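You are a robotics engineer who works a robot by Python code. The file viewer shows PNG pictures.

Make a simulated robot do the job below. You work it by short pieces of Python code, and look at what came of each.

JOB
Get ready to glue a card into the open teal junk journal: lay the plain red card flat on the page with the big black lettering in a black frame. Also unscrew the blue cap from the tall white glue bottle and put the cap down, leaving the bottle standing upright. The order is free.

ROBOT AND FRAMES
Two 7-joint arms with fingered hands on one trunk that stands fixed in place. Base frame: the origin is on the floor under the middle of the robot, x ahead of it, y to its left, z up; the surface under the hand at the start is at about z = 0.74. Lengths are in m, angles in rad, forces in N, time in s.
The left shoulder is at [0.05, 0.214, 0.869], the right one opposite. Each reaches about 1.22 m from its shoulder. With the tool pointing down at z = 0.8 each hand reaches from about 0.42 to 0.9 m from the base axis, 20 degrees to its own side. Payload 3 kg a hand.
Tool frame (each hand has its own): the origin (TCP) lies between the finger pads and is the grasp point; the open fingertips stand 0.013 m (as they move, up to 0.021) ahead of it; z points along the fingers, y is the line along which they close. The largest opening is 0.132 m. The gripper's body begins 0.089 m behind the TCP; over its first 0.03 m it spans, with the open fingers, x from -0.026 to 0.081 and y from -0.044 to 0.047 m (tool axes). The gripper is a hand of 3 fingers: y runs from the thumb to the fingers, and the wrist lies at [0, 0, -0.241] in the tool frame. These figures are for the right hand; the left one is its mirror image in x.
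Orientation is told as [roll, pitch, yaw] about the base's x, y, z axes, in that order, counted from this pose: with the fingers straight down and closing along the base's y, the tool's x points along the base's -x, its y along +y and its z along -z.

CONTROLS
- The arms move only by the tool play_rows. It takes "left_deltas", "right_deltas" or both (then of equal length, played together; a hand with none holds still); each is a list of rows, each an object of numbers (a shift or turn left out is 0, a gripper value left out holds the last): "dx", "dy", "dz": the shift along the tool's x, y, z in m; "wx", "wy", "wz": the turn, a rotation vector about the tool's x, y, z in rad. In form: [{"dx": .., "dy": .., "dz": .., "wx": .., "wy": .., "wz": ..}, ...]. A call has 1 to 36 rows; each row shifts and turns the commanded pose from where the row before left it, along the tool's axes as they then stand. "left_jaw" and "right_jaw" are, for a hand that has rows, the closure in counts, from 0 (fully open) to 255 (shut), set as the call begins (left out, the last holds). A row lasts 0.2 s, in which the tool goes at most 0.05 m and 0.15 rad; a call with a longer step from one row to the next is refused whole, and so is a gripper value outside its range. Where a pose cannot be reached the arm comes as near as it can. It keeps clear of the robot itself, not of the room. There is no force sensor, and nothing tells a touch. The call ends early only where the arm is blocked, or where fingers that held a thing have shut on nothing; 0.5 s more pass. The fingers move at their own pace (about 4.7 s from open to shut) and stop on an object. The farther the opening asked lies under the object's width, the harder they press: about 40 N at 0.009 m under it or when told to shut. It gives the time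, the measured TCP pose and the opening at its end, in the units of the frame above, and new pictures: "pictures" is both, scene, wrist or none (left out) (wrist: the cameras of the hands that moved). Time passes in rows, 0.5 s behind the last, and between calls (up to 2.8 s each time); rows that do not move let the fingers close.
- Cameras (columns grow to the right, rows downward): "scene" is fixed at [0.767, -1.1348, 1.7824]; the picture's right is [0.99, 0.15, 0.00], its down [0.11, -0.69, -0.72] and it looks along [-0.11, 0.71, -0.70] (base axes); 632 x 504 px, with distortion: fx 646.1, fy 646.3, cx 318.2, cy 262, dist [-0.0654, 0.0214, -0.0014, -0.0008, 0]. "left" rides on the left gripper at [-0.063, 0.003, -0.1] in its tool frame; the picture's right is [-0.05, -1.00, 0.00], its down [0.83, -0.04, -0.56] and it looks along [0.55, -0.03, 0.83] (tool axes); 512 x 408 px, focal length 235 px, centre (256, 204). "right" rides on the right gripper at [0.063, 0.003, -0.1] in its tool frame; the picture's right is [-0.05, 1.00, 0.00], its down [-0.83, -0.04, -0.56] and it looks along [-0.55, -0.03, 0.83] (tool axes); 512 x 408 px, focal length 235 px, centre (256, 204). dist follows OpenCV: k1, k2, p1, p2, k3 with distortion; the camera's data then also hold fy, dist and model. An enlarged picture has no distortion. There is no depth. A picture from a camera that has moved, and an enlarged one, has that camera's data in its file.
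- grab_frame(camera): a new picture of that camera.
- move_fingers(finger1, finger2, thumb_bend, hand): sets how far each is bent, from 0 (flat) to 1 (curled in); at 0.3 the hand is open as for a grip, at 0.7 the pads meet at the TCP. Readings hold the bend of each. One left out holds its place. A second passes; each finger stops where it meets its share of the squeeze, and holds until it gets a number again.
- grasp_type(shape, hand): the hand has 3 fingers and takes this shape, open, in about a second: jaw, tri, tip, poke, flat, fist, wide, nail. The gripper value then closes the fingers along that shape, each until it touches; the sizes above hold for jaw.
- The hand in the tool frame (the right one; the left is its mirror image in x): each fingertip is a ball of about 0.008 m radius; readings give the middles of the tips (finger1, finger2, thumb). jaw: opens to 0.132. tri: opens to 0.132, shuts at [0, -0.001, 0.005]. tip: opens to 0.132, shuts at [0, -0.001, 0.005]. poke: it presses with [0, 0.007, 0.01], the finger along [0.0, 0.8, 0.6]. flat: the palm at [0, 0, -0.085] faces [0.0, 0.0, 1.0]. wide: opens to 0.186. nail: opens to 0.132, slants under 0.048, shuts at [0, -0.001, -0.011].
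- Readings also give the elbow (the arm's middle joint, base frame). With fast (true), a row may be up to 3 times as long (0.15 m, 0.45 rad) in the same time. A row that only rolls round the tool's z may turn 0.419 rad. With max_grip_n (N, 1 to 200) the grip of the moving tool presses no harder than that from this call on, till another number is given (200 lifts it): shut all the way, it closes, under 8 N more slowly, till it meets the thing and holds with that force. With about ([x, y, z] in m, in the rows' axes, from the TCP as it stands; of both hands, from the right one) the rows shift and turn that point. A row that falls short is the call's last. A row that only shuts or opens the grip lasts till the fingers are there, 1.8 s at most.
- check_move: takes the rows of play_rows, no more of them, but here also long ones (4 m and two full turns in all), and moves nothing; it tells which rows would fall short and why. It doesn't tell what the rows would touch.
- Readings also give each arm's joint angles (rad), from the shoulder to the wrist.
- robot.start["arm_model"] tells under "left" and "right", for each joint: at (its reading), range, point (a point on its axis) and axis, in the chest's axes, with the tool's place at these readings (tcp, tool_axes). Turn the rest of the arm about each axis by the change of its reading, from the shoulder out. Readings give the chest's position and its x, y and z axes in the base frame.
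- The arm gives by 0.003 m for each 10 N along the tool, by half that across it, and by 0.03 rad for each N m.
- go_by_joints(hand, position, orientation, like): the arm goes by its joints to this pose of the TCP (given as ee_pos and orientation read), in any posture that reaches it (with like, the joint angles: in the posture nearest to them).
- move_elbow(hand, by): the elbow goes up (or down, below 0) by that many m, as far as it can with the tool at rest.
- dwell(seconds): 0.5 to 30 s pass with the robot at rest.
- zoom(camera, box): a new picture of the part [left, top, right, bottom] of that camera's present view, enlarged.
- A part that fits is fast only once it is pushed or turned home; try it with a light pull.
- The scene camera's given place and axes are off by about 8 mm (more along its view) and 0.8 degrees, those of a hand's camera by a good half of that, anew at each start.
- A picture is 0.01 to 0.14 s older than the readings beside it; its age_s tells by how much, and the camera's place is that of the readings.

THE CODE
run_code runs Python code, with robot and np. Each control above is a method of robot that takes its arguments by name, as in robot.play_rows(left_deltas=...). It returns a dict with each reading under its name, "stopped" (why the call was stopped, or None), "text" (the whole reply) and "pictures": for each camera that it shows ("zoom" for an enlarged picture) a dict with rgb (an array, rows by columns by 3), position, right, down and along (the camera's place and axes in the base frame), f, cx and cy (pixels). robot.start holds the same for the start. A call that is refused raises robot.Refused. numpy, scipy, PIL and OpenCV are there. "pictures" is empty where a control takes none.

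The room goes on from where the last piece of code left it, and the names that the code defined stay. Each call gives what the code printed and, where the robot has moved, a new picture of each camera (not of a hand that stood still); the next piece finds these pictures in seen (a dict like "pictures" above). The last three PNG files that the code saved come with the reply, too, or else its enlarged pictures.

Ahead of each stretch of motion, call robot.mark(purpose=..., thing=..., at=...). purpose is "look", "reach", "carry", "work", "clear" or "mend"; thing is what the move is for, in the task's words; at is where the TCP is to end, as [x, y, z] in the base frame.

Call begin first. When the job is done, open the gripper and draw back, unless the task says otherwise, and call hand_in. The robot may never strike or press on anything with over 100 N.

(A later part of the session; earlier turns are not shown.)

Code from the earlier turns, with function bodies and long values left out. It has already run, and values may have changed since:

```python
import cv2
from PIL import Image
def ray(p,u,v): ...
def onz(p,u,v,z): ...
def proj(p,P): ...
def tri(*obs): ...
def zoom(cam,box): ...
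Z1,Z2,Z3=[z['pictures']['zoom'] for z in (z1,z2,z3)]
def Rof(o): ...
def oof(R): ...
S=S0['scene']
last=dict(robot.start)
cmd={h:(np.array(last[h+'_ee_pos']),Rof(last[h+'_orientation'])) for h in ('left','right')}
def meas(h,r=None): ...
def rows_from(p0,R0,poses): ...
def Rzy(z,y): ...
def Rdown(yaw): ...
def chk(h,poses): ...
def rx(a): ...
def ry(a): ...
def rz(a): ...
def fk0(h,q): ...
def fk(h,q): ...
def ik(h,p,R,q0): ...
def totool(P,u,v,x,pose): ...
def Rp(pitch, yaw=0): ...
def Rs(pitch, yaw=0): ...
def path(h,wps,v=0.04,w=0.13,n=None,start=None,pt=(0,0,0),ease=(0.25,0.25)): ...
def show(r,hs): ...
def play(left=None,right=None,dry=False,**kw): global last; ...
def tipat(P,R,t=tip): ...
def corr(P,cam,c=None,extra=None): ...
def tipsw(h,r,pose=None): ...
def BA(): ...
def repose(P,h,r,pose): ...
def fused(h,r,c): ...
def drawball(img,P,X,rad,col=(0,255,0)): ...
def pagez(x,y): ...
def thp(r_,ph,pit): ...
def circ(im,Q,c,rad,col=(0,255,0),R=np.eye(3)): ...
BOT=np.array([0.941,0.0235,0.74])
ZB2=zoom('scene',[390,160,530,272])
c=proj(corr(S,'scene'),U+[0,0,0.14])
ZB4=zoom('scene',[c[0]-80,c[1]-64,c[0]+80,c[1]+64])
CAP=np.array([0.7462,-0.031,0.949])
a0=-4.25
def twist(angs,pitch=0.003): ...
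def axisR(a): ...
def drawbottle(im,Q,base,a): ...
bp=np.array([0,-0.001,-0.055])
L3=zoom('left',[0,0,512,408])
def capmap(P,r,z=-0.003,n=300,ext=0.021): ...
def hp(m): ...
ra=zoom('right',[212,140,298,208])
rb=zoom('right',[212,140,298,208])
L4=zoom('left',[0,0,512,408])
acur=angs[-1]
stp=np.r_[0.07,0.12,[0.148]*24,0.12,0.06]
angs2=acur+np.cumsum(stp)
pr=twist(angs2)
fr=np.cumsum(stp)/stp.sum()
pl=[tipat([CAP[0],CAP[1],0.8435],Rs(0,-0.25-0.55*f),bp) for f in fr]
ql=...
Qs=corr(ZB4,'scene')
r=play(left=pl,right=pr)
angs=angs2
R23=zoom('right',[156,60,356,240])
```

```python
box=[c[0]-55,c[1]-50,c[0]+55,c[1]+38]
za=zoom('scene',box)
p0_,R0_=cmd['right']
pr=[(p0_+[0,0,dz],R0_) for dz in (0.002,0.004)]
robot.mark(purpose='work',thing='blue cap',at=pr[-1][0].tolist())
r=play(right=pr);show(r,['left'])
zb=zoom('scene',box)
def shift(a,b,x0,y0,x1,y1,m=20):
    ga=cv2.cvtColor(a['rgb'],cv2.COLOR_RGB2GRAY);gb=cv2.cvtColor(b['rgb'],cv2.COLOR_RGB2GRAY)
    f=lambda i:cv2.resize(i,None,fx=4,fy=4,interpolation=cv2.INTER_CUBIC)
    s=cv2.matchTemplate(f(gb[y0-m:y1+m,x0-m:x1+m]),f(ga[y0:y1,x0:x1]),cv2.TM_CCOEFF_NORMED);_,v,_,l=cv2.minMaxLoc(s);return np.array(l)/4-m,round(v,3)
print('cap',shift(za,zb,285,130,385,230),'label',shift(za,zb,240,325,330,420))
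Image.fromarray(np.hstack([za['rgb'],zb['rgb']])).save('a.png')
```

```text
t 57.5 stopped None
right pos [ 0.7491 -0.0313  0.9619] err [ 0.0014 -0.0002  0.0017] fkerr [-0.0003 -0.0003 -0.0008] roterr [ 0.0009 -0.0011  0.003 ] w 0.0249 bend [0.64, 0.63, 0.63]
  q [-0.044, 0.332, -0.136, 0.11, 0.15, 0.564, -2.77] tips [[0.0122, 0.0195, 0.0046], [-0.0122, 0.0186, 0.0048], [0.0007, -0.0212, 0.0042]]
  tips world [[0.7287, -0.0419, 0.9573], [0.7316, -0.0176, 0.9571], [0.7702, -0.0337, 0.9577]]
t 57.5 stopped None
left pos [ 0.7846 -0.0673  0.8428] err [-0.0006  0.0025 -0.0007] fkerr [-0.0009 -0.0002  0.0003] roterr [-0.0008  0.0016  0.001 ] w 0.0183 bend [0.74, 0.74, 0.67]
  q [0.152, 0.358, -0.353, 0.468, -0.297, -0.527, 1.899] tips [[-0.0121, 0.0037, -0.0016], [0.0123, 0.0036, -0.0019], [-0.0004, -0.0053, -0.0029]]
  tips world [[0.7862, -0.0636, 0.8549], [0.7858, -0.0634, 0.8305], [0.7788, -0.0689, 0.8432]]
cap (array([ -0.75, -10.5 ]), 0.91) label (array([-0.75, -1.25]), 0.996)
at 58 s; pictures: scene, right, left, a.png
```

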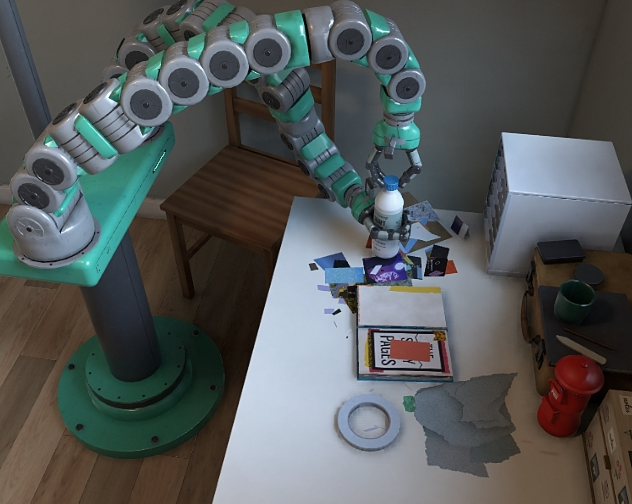

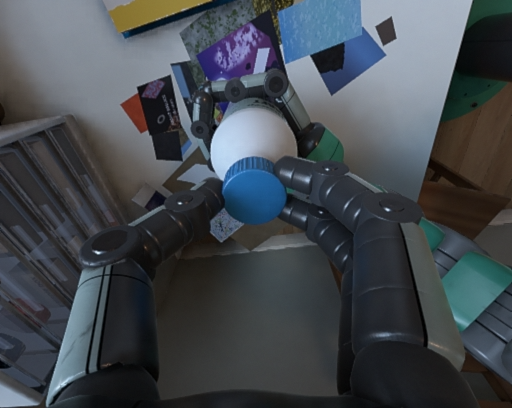

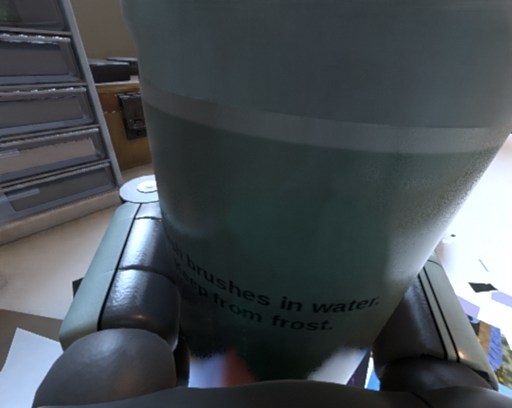

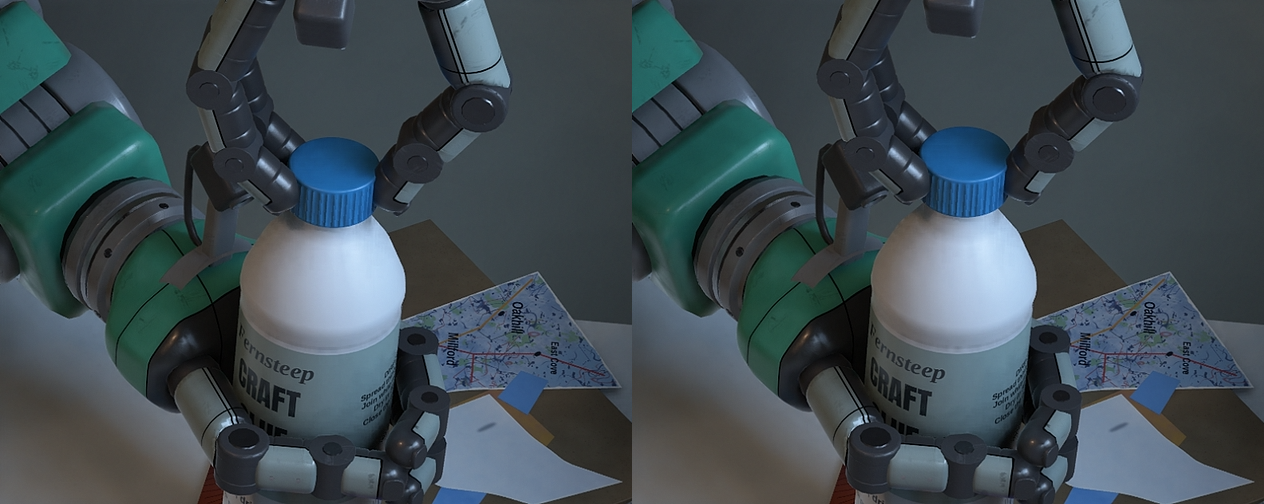

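```python
p0_,R0_=cmd['right'];aend=a0+angs[-1]
spot=np.array([0.60,-0.335])
up=[(p0_+[0,0,dz],R0_) for dz in (0.004,0.011,0.02,0.03)]
Re=Rdown(aend-0.45)
pr=up+path('right',[(np.array([0.715,-0.11,0.99]),Rdown(aend-0.12)),(np.array([0.612,-0.315,0.85]),Re),(np.array([*spot,0.762]),Re)],start=up[-1],v=0.034,ease=(0.12,0.3))
play(right=pr,dry=True)
robot.mark(purpose='carry',thing='blue cap',at=[*spot.tolist(),0.7545])
r=play(right=pr)
c2=proj(corr(S,'scene'),[*spot,0.76])
ZC=zoom('scene',[c2[0]-55,c2[1]-50,c2[0]+55,c2[1]+38]);R24=zoom('right',[176,110,336,238]);ZB12=zoom('scene',[c[0]-80,c[1]-64,c[0]+80,c[1]+64])
```

```text
20 rows: every row is in reach
right fingertips at the last pose, as now bent (base frame): [[0.578, -0.336, 0.759], [0.59, -0.316, 0.758], [0.618, -0.346, 0.759]]
t 62.1 stopped None
right pos [ 0.6006 -0.3359  0.7629] err [ 0.0006 -0.0009  0.0009] fkerr [ 0.0002 -0.0015  0.0008] roterr [-0.0011  0.0041  0.003 ] w 0.0249 bend [0.64, 0.63, 0.63]
  q [0.188, 0.25, 0.038, 0.424, -0.089, 0.234, -2.782] tips [[0.0122, 0.0195, 0.0046], [-0.0122, 0.0186, 0.0048], [0.0007, -0.0212, 0.0042]]
  tips world [[0.5776, -0.3366, 0.7584], [0.5907, -0.316, 0.7581], [0.6185, -0.3472, 0.7586]]
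at 62 s; pictures: scene, right, left, 142_zoom.png, 143_zoom.png, 144_zoom.png
```

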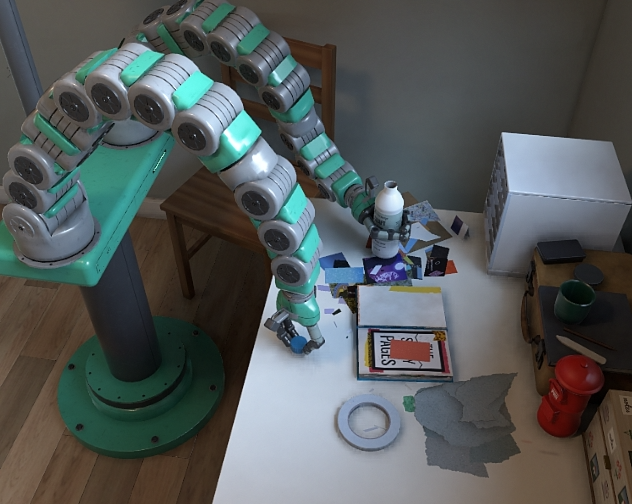

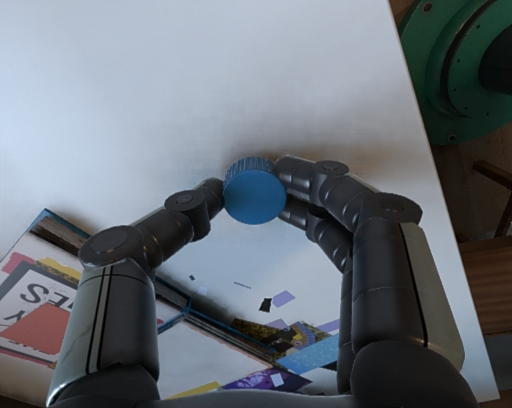

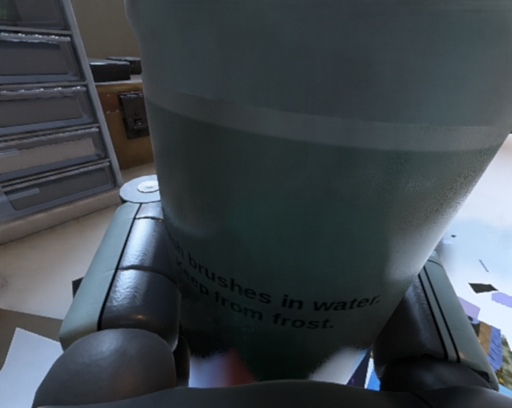

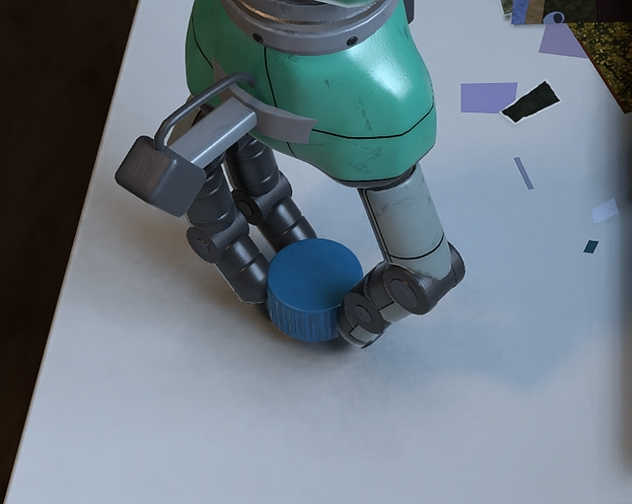

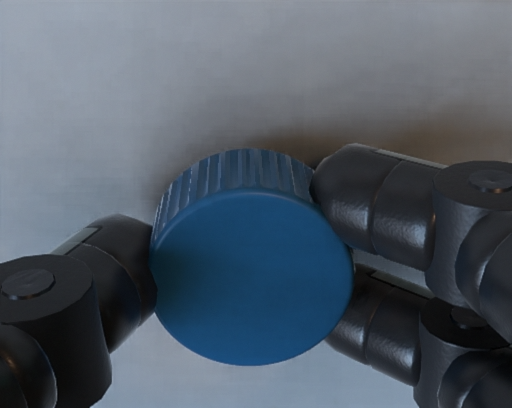

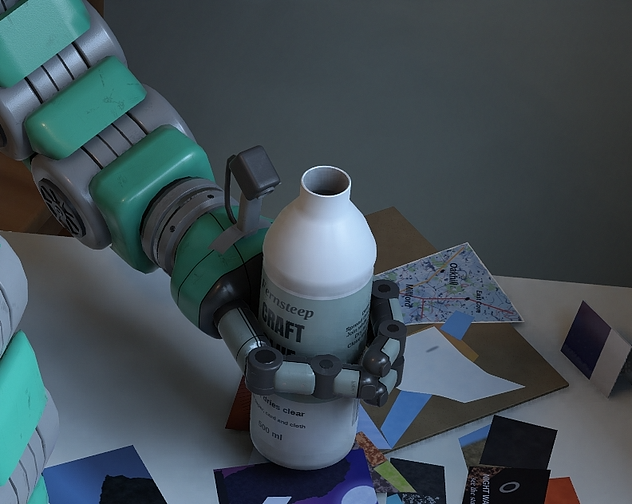

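```python
r=play(right=[(np.array([*spot,z]),Re) for z in (0.758,0.755,0.7537)])
robot.mark(purpose='clear',thing='blue cap',at=[0.56,-0.40,0.93])
r=play(right=[cmd['right']],right_jaw=160)
pr=path('right',[(np.array([*spot,0.80]),Re),(np.array([0.56,-0.40,0.93]),Rdown(aend-0.65))],v=0.035)
r=play(right=pr,right_jaw=100)
ZC=zoom('scene',[c2[0]-55,c2[1]-50,c2[0]+55,c2[1]+38])
Qs=corr(ZB12,'scene');im=ZB12['rgb'].copy();drawbottle(im,Qs,np.array([CAP[0],CAP[1]+0.001,0.76]),np.array([0,1e-6,1]))
Image.fromarray(cv2.resize(im,None,fx=1.6,fy=1.6,interpolation=cv2.INTER_CUBIC)).save('a.png')
Qs=corr(ZB2,'scene');im=ZB2['rgb'].copy();drawbottle(im,Qs,BOT,np.array([0,1e-6,1]))
Image.fromarray(cv2.resize(im,None,fx=1.6,fy=1.6,interpolation=cv2.INTER_CUBIC)).save('b.png')
Qs=corr(R23,'right');im=R23['rgb'].copy();drawbottle(im,Qs,np.array([CAP[0],CAP[1],0.76]),np.array([0,1e-6,1]))
Image.fromarray(cv2.resize(im,None,fx=1.6,fy=1.6,interpolation=cv2.INTER_CUBIC)).save('c.png')
```

```text
t 62.9 stopped None
right pos [ 0.5989 -0.3369  0.7544] err [-0.0011 -0.0019  0.0007] fkerr [ 0.0003 -0.0019  0.0027] roterr [0.0002 0.0022 0.003 ] w 0.0249 bend [0.64, 0.63, 0.63]
  q [0.188, 0.253, 0.038, 0.426, -0.093, 0.227, -2.78] tips [[0.0122, 0.0195, 0.0046], [-0.0116, 0.0205, 0.0049], [0.0001, -0.0206, 0.0043]]
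  tips world [[0.5759, -0.3375, 0.7499], [0.5871, -0.3165, 0.7495], [0.6166, -0.3474, 0.7501]]
t 64.3 stopped None
right pos [ 0.5989 -0.3369  0.7545] err [-0.0011 -0.0019  0.0008] fkerr [ 0.0003 -0.0019  0.0027] roterr [0.0002 0.0022 0.003 ] w 0.0497 bend [0.55, 0.55, 0.55]
  q [0.188, 0.253, 0.038, 0.426, -0.093, 0.227, -2.78] tips [[0.0124, 0.0317, 0.0052], [-0.012, 0.0332, 0.0047], [0.0005, -0.0346, 0.0033]]
  tips world [[0.5653, -0.3315, 0.7494], [0.5763, -0.3097, 0.7499], [0.6285, -0.3548, 0.7511]]
t 66.4 stopped None
right pos [ 0.5581 -0.4008  0.9331] err [-0.0019 -0.0008  0.0031] fkerr [-0.0014 -0.0008  0.0022] roterr [ 0.0036 -0.0005 -0.002 ] w 0.0786 bend [0.46, 0.46, 0.47]
  q [0.319, 0.155, 0.037, 0.4, -0.072, 0.36, -2.724] tips [[0.0125, 0.048, 0.0052], [-0.0117, 0.0474, 0.0053], [0.0, -0.0491, 0.0038]]
  tips world [[0.5141, -0.3778, 0.928], [0.5308, -0.3603, 0.9279], [0.5945, -0.4337, 0.9292]]
at 66 s; pictures: scene, right, a.png, b.png, c.png
```

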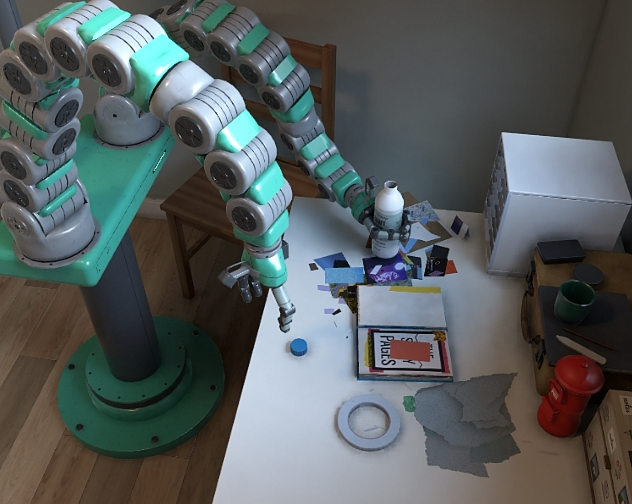

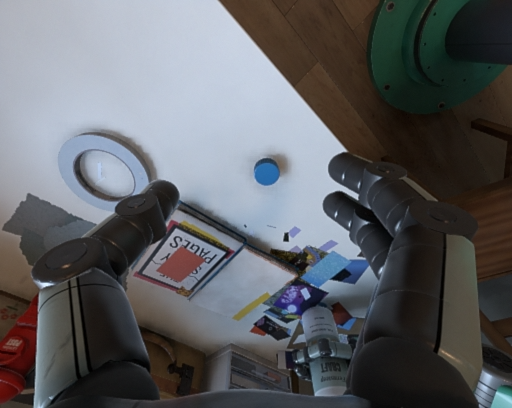

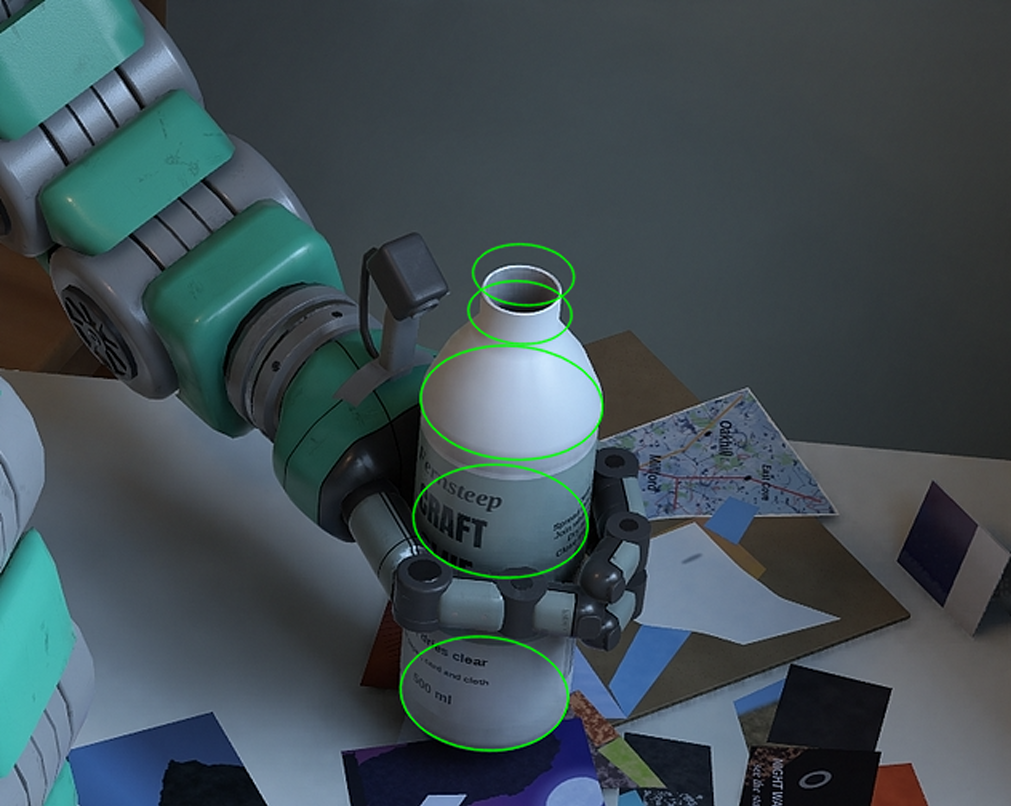

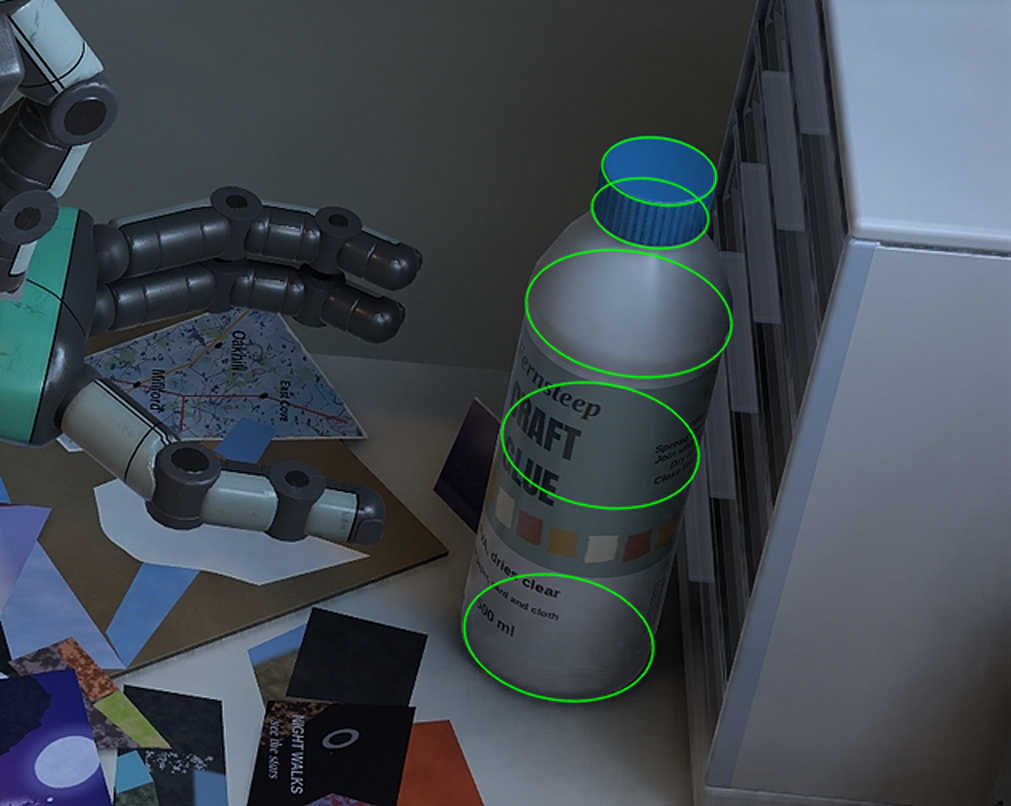

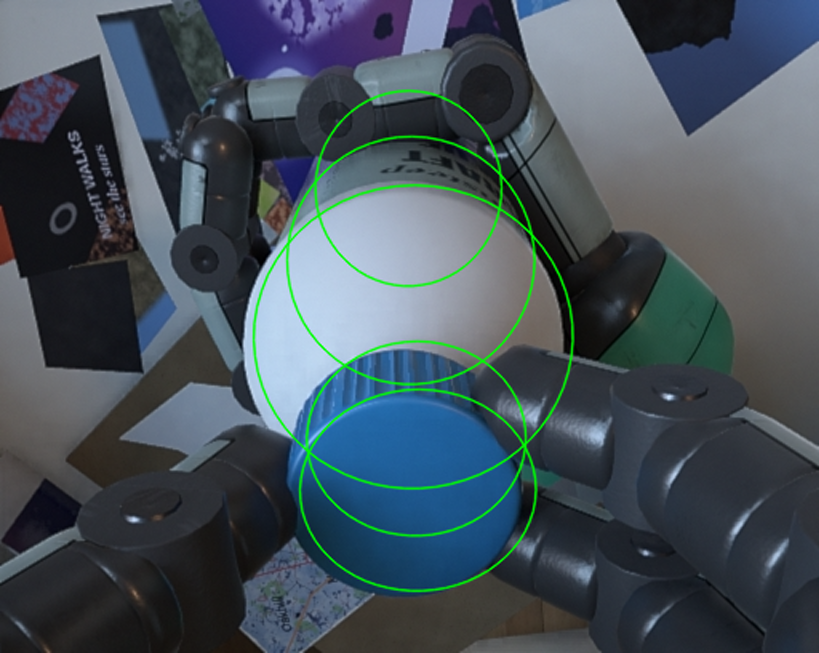

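```python
RL3=Rs(0,-0.8);Pb=np.array([0.904,0.012])
pl=path('left',[tipat([0.885,0.002,0.8435],RL3,bp),tipat([*Pb,0.8305],RL3,bp)],v=0.018,ease=(0.3,0.35))
play(left=pl,dry=True)
robot.mark(purpose='carry',thing='tall white glue bottle',at=tipat([*Pb,0.8235],RL3,bp)[0].tolist())
r=play(left=pl)
boxp=[385,165,525,277]
ZP=zoom('scene',boxp);Qs=corr(ZP,'scene');im=ZP['rgb'].copy();drawbottle(im,Qs,np.array([*Pb,0.747]),np.array([0,1e-6,1]))
Image.fromarray(cv2.resize(im,None,fx=1.6,fy=1.6,interpolation=cv2.INTER_CUBIC)).save('a.png')
RP=zoom('right',[225,315,335,403]);im=RP['rgb'].copy();drawbottle(im,corr(RP,'right'),np.array([*Pb,0.747]),np.array([0,1e-6,1]))
Image.fromarray(cv2.resize(im,None,fx=1.6,fy=1.6,interpolation=cv2.INTER_CUBIC)).save('b.png')
```

```text
14 rows: every row is in reach
left fingertips at the last pose, as now bent (base frame): [[0.943, -0.023, 0.842], [0.944, -0.022, 0.818], [0.937, -0.028, 0.83]]
t 69.6 stopped None
left pos [ 0.9432 -0.0268  0.8314] err [ 0.0002 -0.      0.0009] fkerr [0.0002 0.0014 0.0014] roterr [ 0.     -0.0002  0.004 ] w 0.0184 bend [0.74, 0.74, 0.66]
  q [0.37, 0.49, -0.288, 0.232, -0.719, -0.337, 2.072] tips [[-0.0122, 0.0021, -0.0009], [0.0123, 0.0036, -0.0019], [-0.0001, -0.0062, -0.0037]]
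  tips world [[0.9441, -0.0247, 0.8436], [0.9444, -0.0229, 0.8191], [0.9362, -0.0285, 0.8315]]
at 70 s; pictures: scene, left, a.png, b.png
```

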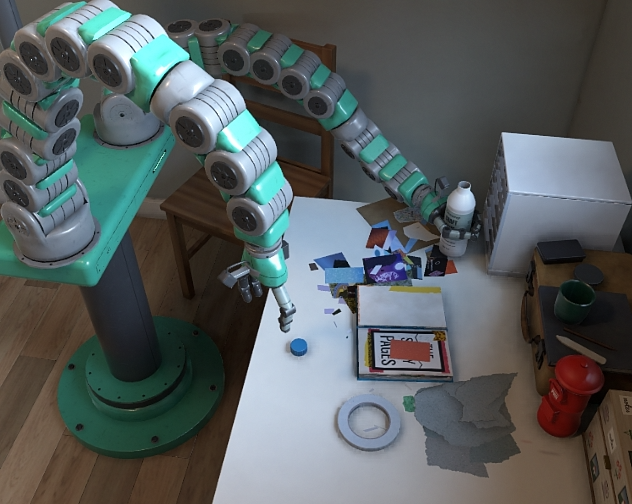

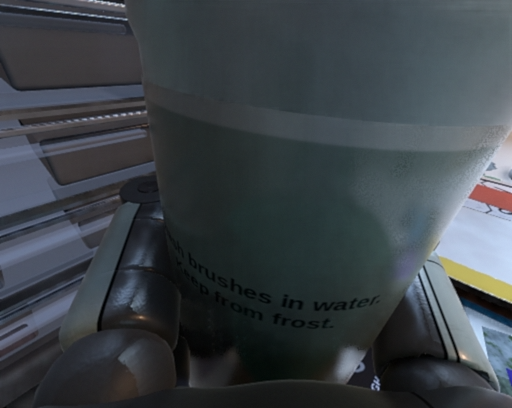

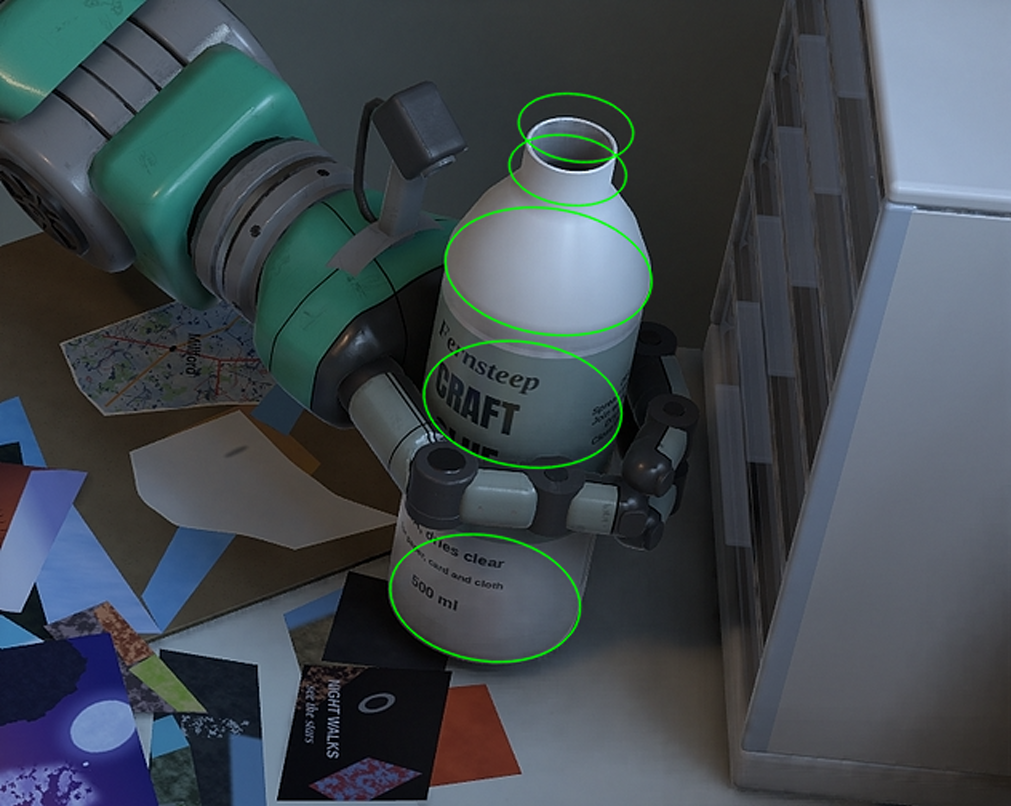

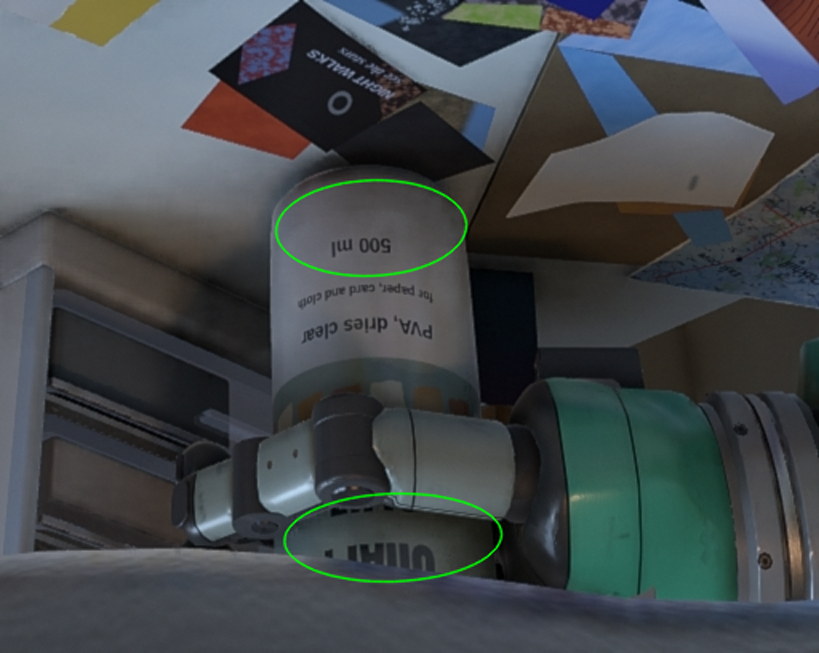

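```python
Qr=corr(RP,'right')
for a,b in [((521,773),(182,128)),((486,685),(295,158)),((349,572),(494,162)),((439,801),(209,70))]:
    X=onz(Qs,a[0]/1.6,a[1]/1.6,0.7403);print(X,(np.array(b)-proj(Qr,X)*1.6))
print((proj(Qr,[0.88,-0.01,0.75])-proj(Qr,[0.88,-0.01,0.749]))*1.6)
```

```text
[ 0.9177 -0.0584  0.7403] [-5.0888 -3.4657]
[ 0.9062 -0.019   0.7403] [-3.6249 -5.2141]
[0.8603 0.0292 0.7403] [-8.8418 -2.4106]
[ 0.8919 -0.0752  0.7403] [ 2.6365 -9.3006]
[0.2461 3.2418]
at 70 s; pictures: none, as the robot has not moved
```

```python
r=play(left=[tipat([*Pb,z],RL3,bp) for z in (0.8275,0.825,0.8235,0.8227)])
ZP2=zoom('scene',boxp);RP2=zoom('right',[225,315,335,403])
print('bottle',shift(RP,RP2,185,140,280,220),'hand',shift(RP,RP2,400,240,490,350),'(2.03 px per mm)')
```

```text
t 70.4 stopped None
left pos [ 0.9434 -0.0249  0.8257] err [0.0004 0.0019 0.003 ] fkerr [-0.0003  0.0013  0.0002] roterr [-0.0008  0.0088 -0.003 ] w 0.0184 bend [0.74, 0.74, 0.66]
  q [0.37, 0.496, -0.286, 0.229, -0.728, -0.335, 2.073] tips [[-0.0122, 0.0021, -0.0009], [0.0123, 0.0036, -0.0019], [-0.0001, -0.0062, -0.0037]]
  tips world [[0.9444, -0.0228, 0.8379], [0.9446, -0.021, 0.8134], [0.9364, -0.0265, 0.8259]]
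bottle (array([ -1.  , -12.75]), 0.944) hand (array([ -3., -14.]), 0.97) (2.03 px per mm)
at 70 s; pictures: scene, left, 157_zoom.png, 158_zoom.png
```

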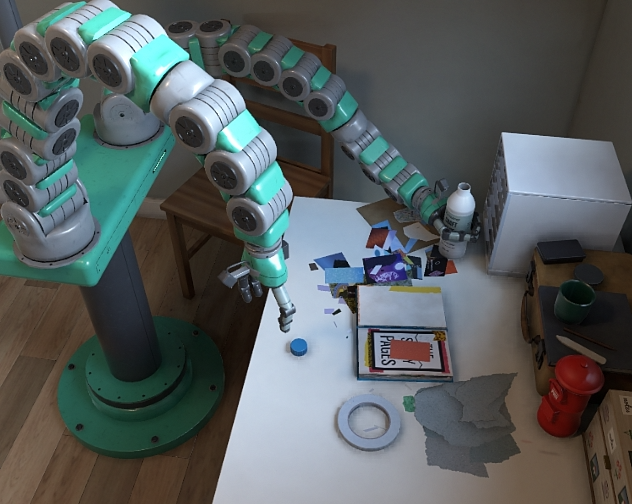

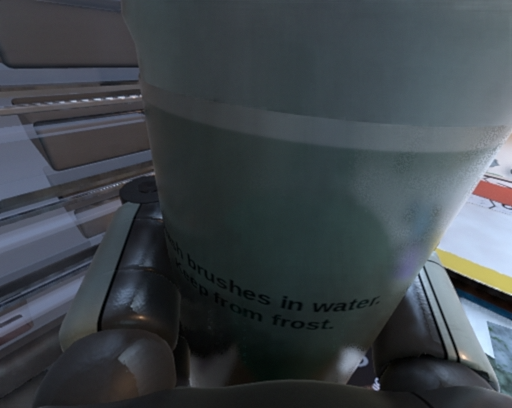

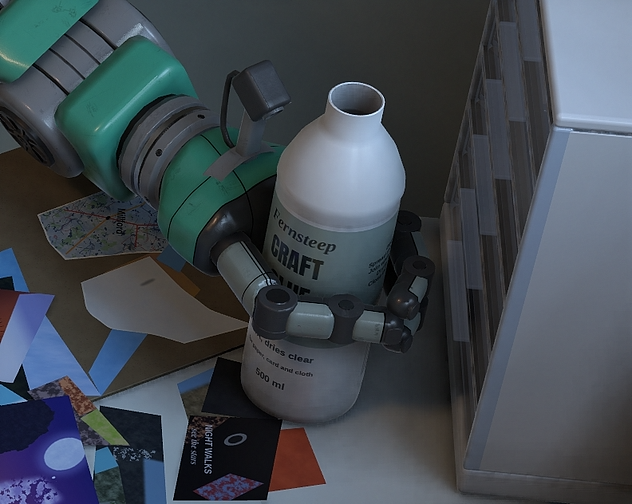

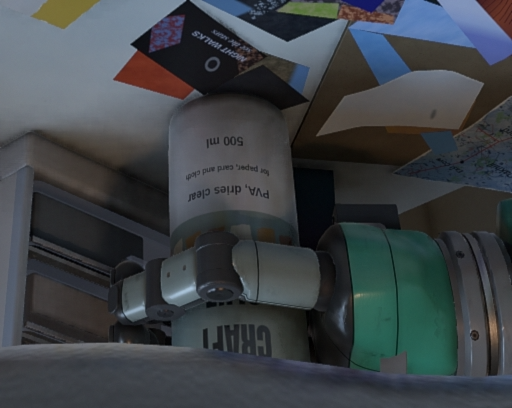

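```python
pL0=cmd['left'][0];zl=RL3[:,2]
robot.mark(purpose='clear',thing='tall white glue bottle',at=(pL0-0.024*zl).tolist())
r=play(left=[(pL0+[0,0,0.001],RL3)]*2,left_jaw=182)
r=play(left=[(pL0+[0,0,0.001+d_*0.15]-d_*zl,RL3) for d_ in (0.004,0.009,0.014,0.018,0.021,0.023,0.024)],left_jaw=88)
ZP3=zoom('scene',boxp);RP3=zoom('right',[225,315,335,403])
```

```text
t 71.3 stopped None
left pos [ 0.944  -0.026   0.8241] err [0.001  0.0008 0.0004] fkerr [0.0005 0.0002 0.001 ] roterr [0.0012 0.0067 0.003 ] w 0.0257 bend [0.72, 0.72, 0.64]
  q [0.37, 0.497, -0.286, 0.227, -0.73, -0.335, 2.072] tips [[-0.0116, 0.0064, -0.0008], [0.0116, 0.0083, -0.001], [0.0002, -0.0107, -0.0015]]
  tips world [[0.9481, -0.021, 0.8357], [0.9492, -0.0195, 0.8125], [0.9353, -0.0324, 0.824]]
t 73.3 stopped None
left pos [ 0.926  -0.0076  0.8279] err [-0.0003  0.0019  0.0006] fkerr [-0.0003  0.0025 -0.0018] roterr [0.0009 0.0016 0.002 ] w 0.0861 bend [0.44, 0.44, 0.44]
  q [0.379, 0.475, -0.284, 0.264, -0.698, -0.367, 2.033] tips [[-0.0125, 0.0511, 0.0057], [0.0125, 0.0507, 0.005], [0.0005, -0.0522, 0.0037]]
  tips world [[0.9666, 0.024, 0.8404], [0.9658, 0.0242, 0.8154], [0.8912, -0.0467, 0.8274]]
at 73 s; pictures: scene, left, 162_zoom.png, 163_zoom.png
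```

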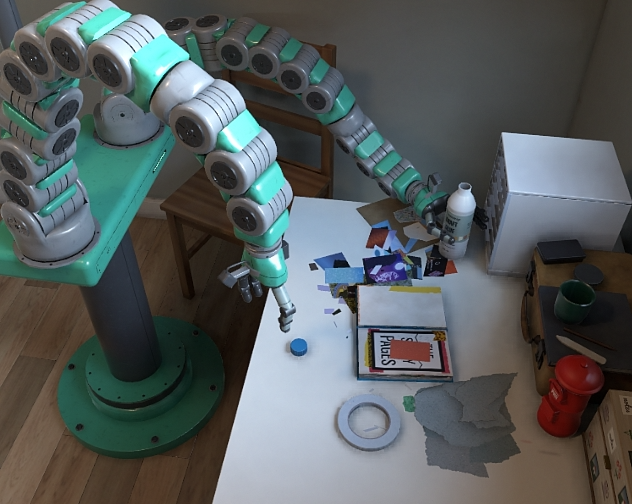

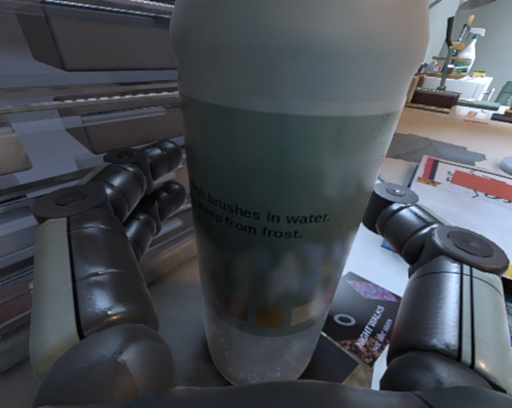

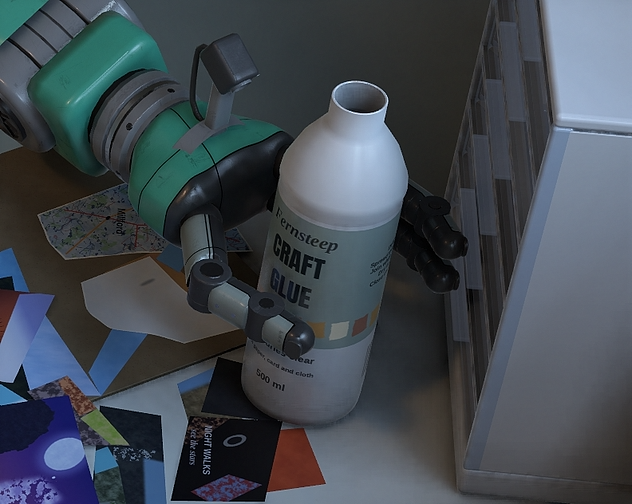

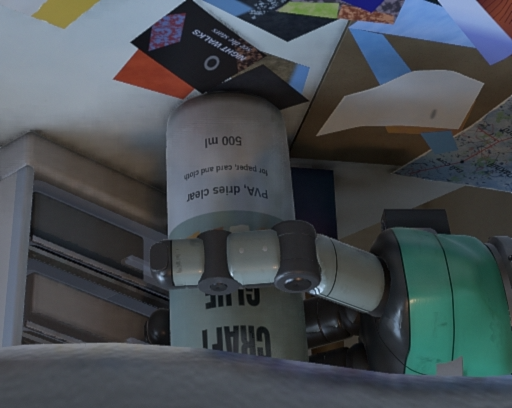

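```python
pL1=cmd['left'][0]
pl=path('left',[(pL1-0.075*zl+[0,0,0.03],RL3),(pL1-0.17*zl+[0,0,0.10],RL3)],v=0.026,ease=(0.35,0.3))
play(left=pl,dry=True)
robot.mark(purpose='clear',thing='tall white glue bottle',at=pl[-1][0].tolist())
r=play(left=pl)
E1=zoom('scene',[330,265,480,395]);E2=zoom('scene',[410,160,550,275]);E3=zoom('right',[115,140,305,310])
Image.fromarray(np.hstack([Z2['rgb'],E1['rgb']])).save('a.png')
Image.fromarray(np.hstack([Z3['rgb'],E2['rgb']])).save('b.png')
Image.fromarray(E3['rgb']).save('c.png')
```

```text
11 rows: every row is in reach
left fingertips at the last pose, as now bent (base frame): [[0.849, 0.145, 0.939], [0.848, 0.145, 0.915], [0.773, 0.074, 0.927]]
t 75.9 stopped None
left pos [0.809  0.1119 0.9283] err [ 0.0011 -0.0005  0.001 ] fkerr [ 0.0008 -0.001   0.0026] roterr [0.0014 0.0011 0.005 ] w 0.0862 bend [0.44, 0.44, 0.44]
  q [0.475, 0.307, -0.304, 0.452, -0.71, -0.524, 2.042] tips [[-0.0125, 0.0511, 0.0057], [0.0125, 0.0507, 0.005], [0.0005, -0.0522, 0.0037]]
  tips world [[0.8495, 0.1436, 0.9408], [0.8487, 0.1439, 0.9158], [0.7743, 0.0727, 0.9278]]
at 76 s; pictures: scene, left, a.png, b.png, c.png
```

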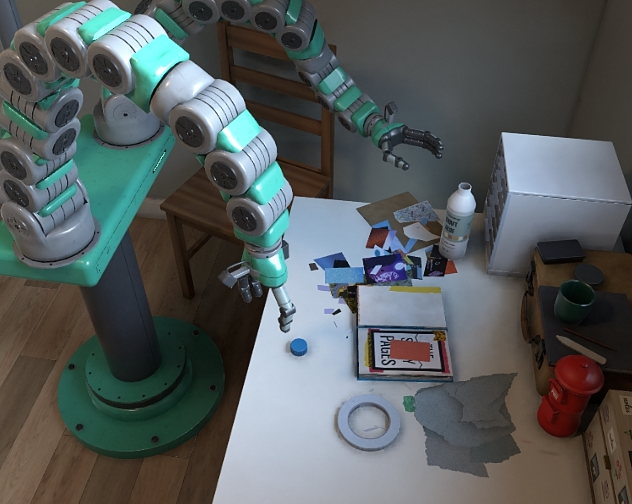

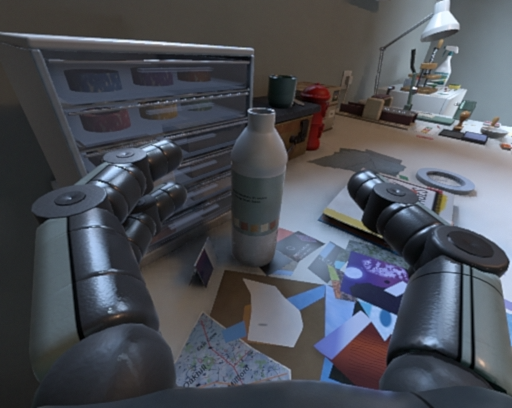

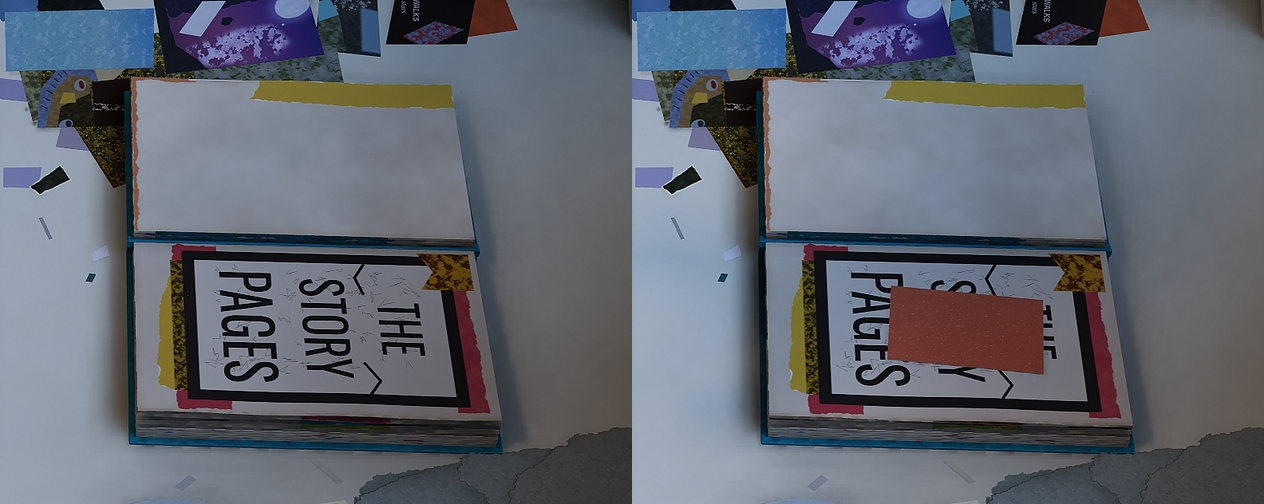

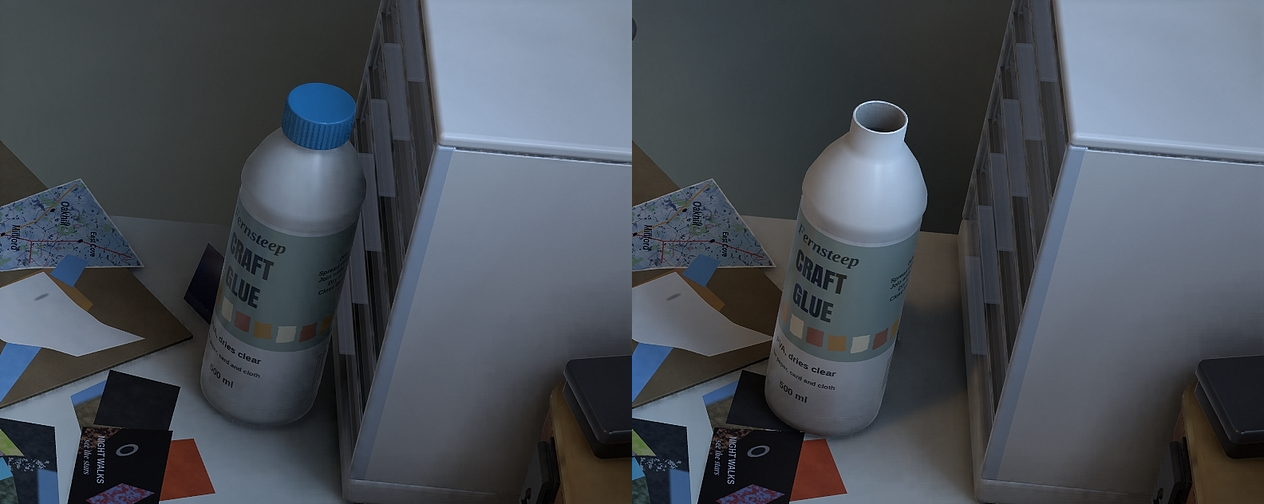

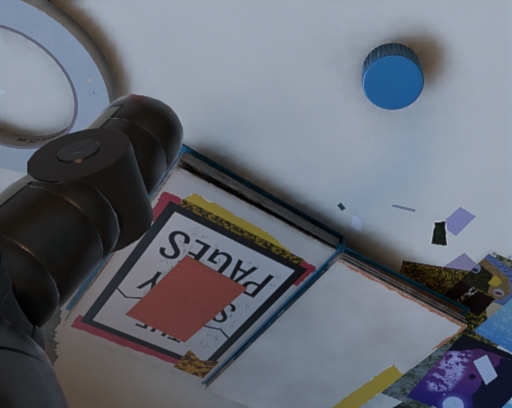

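Request:
hand_in()

```text
Handed in.
```

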